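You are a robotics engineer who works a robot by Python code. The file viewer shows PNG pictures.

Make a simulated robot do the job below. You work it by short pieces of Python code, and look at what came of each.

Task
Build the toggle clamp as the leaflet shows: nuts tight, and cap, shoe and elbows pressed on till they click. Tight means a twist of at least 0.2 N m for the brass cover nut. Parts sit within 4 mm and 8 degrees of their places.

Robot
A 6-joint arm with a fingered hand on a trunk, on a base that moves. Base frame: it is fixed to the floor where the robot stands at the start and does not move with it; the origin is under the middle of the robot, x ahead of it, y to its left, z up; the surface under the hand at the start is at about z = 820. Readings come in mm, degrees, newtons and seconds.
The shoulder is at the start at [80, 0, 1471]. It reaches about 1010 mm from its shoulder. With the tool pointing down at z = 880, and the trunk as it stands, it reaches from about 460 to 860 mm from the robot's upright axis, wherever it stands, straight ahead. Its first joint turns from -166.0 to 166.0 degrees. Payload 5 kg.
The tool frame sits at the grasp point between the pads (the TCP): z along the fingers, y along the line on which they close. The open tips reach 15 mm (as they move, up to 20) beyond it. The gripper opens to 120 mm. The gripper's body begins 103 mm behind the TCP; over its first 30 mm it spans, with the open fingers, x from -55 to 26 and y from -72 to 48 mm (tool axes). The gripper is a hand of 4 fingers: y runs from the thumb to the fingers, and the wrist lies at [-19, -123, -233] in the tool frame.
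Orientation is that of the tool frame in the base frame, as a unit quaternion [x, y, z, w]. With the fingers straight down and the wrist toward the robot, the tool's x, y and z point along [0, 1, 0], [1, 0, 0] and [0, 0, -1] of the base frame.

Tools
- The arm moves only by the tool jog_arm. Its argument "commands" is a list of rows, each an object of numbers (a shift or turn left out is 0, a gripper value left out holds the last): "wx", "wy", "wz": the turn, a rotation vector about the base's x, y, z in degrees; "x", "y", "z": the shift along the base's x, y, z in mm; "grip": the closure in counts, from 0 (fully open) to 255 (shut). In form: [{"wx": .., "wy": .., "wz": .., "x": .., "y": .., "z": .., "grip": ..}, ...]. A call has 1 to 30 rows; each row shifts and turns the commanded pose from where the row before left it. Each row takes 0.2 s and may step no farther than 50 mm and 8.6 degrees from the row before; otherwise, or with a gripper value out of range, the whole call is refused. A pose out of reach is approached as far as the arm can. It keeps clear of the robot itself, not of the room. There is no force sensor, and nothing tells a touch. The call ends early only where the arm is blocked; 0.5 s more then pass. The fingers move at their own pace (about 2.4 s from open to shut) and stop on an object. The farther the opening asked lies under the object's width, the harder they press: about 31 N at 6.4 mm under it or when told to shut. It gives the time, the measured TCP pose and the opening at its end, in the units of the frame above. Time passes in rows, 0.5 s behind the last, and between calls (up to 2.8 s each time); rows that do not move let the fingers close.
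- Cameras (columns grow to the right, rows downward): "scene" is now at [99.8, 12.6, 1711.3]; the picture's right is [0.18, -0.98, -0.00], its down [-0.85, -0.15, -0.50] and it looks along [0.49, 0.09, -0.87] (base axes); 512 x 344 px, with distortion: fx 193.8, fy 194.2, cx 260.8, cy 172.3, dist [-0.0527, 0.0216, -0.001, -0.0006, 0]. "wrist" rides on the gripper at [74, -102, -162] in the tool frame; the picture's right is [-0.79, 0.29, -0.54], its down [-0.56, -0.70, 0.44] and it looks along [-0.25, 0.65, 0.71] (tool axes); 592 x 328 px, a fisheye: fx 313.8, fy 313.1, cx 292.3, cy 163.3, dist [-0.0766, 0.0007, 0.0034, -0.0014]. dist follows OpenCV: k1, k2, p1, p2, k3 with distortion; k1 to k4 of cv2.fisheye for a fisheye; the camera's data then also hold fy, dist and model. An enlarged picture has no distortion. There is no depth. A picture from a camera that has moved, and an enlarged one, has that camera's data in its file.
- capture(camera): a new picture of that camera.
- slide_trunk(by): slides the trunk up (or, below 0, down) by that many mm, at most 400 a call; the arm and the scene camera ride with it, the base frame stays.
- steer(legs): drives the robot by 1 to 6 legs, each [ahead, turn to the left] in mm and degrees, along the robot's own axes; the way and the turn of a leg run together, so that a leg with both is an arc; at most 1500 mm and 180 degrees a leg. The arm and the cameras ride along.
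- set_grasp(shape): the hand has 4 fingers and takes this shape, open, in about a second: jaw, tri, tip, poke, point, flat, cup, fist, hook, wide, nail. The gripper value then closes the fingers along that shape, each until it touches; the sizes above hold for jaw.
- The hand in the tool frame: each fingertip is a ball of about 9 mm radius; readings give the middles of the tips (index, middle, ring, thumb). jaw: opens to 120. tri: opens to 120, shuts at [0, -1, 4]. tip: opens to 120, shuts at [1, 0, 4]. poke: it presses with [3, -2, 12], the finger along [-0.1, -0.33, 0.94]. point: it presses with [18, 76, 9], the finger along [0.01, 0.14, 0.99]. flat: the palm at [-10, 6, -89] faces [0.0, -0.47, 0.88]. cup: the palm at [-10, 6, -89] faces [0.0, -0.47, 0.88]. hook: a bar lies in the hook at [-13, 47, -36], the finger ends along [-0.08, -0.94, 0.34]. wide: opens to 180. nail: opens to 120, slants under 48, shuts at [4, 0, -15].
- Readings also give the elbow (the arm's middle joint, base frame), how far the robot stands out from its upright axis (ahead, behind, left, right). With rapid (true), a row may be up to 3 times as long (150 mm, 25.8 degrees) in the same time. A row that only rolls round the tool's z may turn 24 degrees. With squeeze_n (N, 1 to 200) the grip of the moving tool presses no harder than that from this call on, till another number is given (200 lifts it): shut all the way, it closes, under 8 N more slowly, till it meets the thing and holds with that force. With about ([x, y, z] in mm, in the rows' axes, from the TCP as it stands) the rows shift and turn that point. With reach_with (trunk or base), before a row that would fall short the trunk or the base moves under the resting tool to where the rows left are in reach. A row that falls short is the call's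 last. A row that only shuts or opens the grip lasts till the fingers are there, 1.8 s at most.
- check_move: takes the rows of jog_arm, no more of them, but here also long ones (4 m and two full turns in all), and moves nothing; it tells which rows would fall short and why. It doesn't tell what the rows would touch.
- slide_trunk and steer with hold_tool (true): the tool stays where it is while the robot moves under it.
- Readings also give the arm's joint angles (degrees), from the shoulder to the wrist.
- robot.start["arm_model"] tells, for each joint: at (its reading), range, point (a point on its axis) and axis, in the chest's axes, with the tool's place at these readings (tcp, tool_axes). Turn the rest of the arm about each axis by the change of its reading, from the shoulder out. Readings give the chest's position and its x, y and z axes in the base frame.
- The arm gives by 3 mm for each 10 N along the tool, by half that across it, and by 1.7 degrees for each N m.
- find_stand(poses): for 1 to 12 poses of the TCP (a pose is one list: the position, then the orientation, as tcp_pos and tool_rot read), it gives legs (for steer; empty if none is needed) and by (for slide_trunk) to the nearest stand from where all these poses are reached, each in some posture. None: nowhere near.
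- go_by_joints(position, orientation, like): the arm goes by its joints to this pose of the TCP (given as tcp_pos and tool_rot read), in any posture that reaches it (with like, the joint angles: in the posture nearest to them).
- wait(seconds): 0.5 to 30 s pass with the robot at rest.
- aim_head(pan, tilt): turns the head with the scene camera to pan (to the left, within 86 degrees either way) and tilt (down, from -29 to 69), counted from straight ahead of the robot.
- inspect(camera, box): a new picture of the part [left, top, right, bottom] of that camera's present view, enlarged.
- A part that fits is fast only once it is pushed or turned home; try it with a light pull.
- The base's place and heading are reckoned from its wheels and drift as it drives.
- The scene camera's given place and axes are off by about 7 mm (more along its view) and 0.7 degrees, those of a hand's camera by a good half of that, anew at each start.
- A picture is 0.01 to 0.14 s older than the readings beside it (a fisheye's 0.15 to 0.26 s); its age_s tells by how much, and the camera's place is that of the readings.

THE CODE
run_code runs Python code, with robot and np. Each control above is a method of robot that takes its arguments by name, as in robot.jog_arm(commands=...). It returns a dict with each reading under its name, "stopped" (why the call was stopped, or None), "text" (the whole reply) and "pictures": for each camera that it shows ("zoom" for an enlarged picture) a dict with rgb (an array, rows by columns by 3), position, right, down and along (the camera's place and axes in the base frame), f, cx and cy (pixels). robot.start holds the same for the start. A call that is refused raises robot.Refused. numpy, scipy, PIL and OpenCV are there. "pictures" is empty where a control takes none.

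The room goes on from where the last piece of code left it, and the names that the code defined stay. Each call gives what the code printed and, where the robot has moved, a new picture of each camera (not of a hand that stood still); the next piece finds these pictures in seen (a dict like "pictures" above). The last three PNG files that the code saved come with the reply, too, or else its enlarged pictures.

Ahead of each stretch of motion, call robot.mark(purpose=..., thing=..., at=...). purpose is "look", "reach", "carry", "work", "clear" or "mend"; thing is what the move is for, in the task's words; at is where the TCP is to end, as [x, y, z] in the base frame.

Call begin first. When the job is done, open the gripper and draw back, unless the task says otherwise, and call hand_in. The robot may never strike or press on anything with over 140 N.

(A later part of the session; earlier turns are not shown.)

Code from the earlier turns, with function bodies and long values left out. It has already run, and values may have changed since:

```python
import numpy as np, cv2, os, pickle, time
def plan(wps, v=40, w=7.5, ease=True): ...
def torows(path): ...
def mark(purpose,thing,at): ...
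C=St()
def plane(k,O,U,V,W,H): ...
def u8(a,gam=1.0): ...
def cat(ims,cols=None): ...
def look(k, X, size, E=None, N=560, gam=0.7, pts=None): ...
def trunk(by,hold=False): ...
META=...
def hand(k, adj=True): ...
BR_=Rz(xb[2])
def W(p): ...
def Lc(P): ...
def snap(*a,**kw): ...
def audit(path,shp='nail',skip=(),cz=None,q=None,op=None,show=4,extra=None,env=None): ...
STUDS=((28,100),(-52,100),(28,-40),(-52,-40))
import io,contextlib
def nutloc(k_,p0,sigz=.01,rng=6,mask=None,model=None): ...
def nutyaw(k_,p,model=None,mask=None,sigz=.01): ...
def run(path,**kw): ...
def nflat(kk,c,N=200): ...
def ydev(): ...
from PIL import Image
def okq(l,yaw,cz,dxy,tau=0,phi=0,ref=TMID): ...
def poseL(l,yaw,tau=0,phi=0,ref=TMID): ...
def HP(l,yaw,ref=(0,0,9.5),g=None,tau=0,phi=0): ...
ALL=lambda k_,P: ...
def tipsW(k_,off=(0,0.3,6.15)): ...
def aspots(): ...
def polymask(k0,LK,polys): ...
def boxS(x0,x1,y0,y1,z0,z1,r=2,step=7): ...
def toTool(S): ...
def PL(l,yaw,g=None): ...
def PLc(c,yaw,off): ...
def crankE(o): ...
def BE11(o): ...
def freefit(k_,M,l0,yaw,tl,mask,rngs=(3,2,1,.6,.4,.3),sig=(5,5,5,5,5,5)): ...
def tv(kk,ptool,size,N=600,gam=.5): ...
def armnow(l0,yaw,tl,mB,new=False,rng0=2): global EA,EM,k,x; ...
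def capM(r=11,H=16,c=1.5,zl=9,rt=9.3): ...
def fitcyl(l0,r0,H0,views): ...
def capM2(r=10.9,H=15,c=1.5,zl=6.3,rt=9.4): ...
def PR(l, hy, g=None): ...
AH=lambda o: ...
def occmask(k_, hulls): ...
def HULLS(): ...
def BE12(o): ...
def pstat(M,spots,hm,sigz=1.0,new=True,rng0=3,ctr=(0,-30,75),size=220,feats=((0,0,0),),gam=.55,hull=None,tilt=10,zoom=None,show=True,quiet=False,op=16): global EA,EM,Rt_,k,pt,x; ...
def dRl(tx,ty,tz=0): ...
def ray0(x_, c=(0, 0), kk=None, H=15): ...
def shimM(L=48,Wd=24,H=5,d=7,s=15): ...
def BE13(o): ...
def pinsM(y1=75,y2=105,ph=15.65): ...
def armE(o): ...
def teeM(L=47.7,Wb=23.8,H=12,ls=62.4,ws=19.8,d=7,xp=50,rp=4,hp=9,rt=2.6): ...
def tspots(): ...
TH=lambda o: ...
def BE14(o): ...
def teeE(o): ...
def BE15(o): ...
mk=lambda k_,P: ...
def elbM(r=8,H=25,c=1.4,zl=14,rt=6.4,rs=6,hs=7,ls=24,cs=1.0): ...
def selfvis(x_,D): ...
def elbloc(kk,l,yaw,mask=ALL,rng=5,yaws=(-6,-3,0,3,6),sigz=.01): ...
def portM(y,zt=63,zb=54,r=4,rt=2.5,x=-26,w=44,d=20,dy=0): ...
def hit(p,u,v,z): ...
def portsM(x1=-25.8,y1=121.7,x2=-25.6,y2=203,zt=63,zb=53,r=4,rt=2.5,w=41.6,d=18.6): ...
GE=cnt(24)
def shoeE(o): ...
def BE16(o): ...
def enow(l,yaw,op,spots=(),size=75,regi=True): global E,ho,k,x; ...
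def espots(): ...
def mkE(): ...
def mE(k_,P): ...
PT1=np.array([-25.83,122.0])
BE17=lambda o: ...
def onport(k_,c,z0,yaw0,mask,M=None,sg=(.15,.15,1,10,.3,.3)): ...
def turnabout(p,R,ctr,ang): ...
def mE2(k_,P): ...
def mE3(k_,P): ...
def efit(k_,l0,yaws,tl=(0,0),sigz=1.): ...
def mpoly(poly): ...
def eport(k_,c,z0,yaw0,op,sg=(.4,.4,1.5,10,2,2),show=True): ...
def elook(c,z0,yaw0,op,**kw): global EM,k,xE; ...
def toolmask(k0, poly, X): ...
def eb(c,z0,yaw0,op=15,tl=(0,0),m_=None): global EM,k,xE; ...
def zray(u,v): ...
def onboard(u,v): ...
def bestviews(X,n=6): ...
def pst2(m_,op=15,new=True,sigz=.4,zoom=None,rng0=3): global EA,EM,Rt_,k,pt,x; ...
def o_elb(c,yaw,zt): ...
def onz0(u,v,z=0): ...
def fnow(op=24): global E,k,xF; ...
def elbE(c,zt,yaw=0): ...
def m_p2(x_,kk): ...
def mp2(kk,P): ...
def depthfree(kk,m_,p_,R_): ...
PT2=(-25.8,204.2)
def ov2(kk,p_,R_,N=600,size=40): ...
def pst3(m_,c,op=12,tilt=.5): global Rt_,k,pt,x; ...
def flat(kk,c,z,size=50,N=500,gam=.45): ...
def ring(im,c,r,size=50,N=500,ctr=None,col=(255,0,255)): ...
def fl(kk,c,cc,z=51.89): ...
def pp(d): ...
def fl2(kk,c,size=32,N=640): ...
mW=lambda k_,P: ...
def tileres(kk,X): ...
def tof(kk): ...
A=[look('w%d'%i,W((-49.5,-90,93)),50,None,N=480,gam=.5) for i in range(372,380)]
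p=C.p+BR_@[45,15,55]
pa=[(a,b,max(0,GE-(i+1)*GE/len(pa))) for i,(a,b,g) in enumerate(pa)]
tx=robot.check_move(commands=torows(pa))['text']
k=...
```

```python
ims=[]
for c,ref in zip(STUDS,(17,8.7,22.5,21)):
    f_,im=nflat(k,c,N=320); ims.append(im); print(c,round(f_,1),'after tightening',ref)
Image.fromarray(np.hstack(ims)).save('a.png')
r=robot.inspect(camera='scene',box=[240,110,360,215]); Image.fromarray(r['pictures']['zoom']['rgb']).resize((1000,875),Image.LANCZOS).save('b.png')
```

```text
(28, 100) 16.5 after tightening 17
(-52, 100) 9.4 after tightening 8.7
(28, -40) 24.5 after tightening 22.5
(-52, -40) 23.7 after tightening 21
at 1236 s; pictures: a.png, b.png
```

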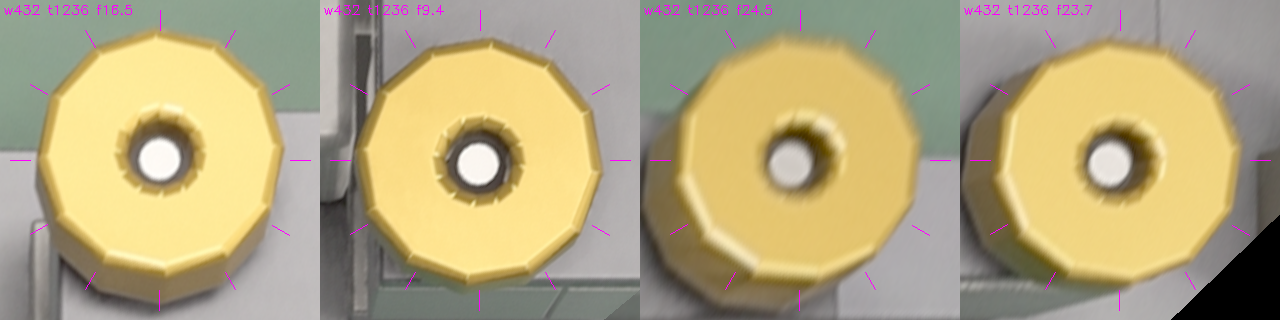

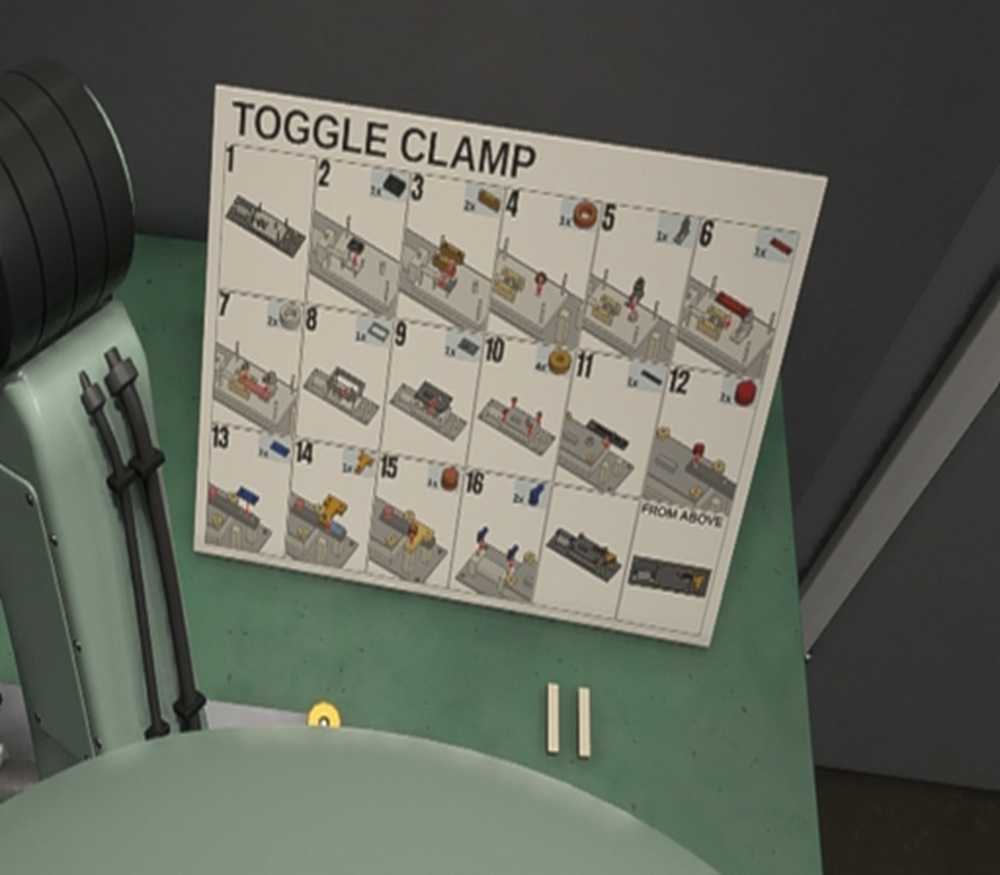

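```python
def nutim(kk,c,ref,N=440):
    with contextlib.redirect_stdout(io.StringIO()):
        x_,xt,E=nutloc(kk,W((*c,71.7)),rng=5); x_,xt,E=nutyaw(kk,x_[:3])
    res=30/N; ex=BR_@np.array([0,-1,0.]); ey=BR_@np.array([-1,0,0.])
    im,_=plane(kk,x_[:3]-[0,0,.6]-(ex+ey)*res*(N-1)/2,ex*res,ey*res,N,N); im=u8(im,.9).copy()
    for a in np.arange(12)*30+ref-15:
        u=np.array([-np.sin(np.radians(a)),-np.cos(np.radians(a))]); cv2.line(im,tuple((N/2+u*9/res).astype(int)),tuple((N/2+u*10.8/res).astype(int)),(255,0,255),1,cv2.LINE_AA); cv2.line(im,tuple((N/2+u*13.2/res).astype(int)),tuple((N/2+u*14.8/res).astype(int)),(255,0,255),1,cv2.LINE_AA)
    cv2.putText(im,kk,(3,16),0,.6,(255,0,255),1); return im
k2=snap([(W((28,-40,70)),45),(W((-52,-40,70)),45)],wide=False)
A=np.hstack([nutim(kk,STUDS[2],22.5) for kk in ('w327','w366','w432',k2)]); B=np.hstack([nutim(kk,STUDS[3],21) for kk in ('w342','w368','w432',k2)])
Image.fromarray(np.vstack([A,B])).save('a.png')
print([round(nflat(k2,c)[0],1) for c in STUDS[2:]])
```

```text
view w433
[np.float64(12.2), np.float64(12.2)]
at 1236 s; pictures: a.png
```

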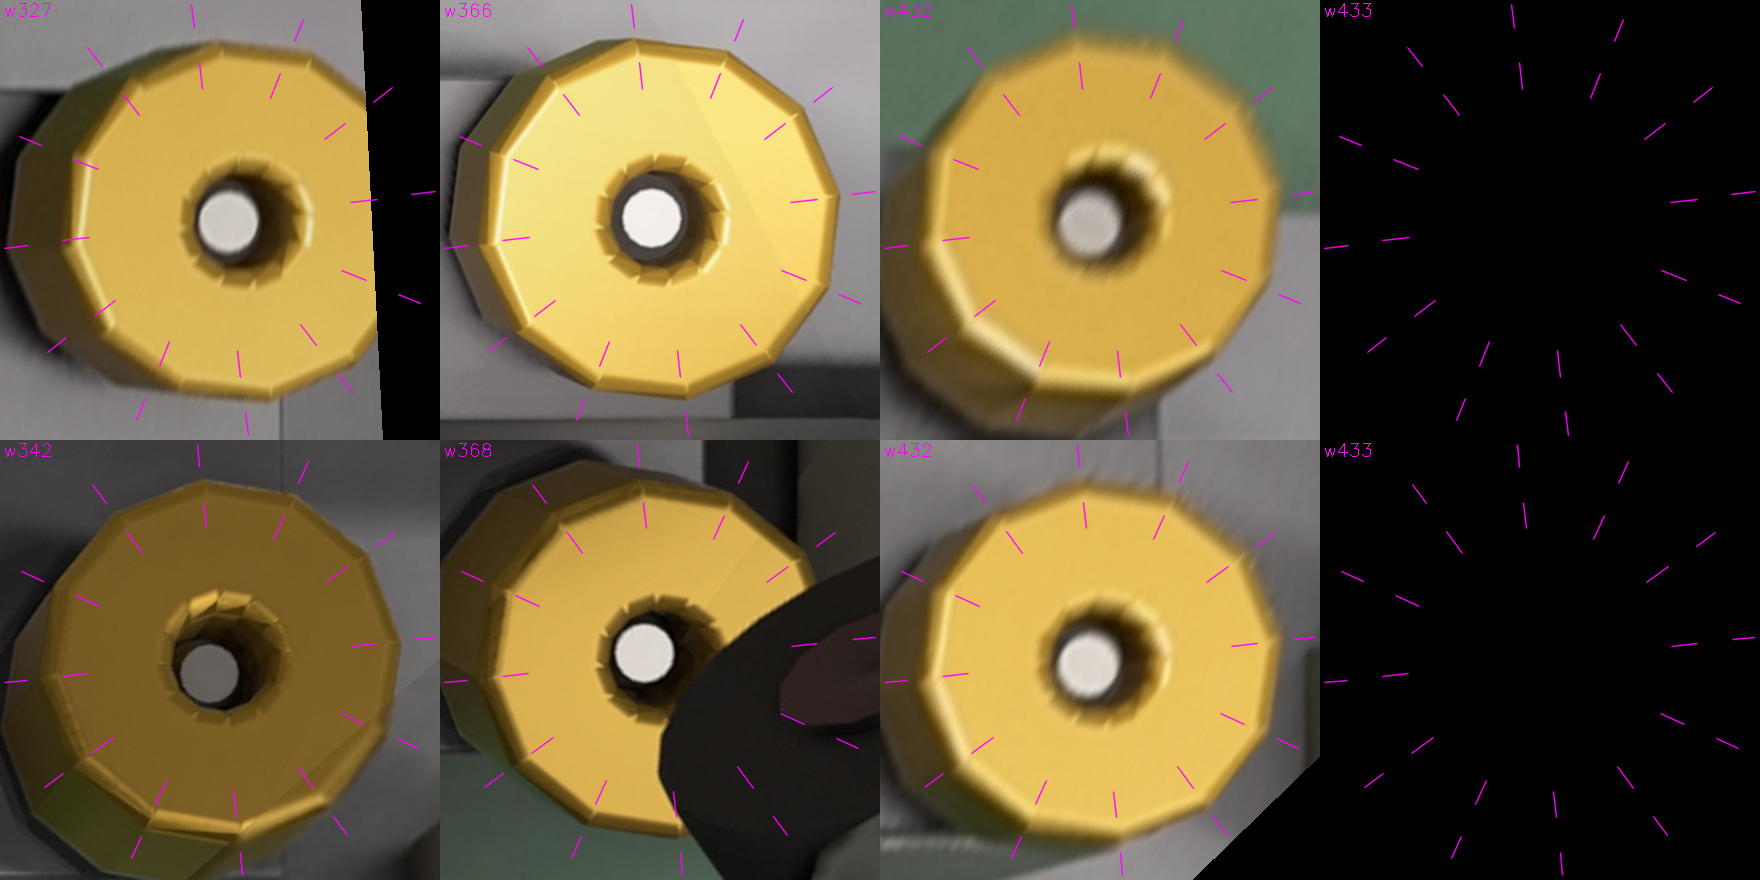

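Request:
hand_in()

```text
Handed in.
```

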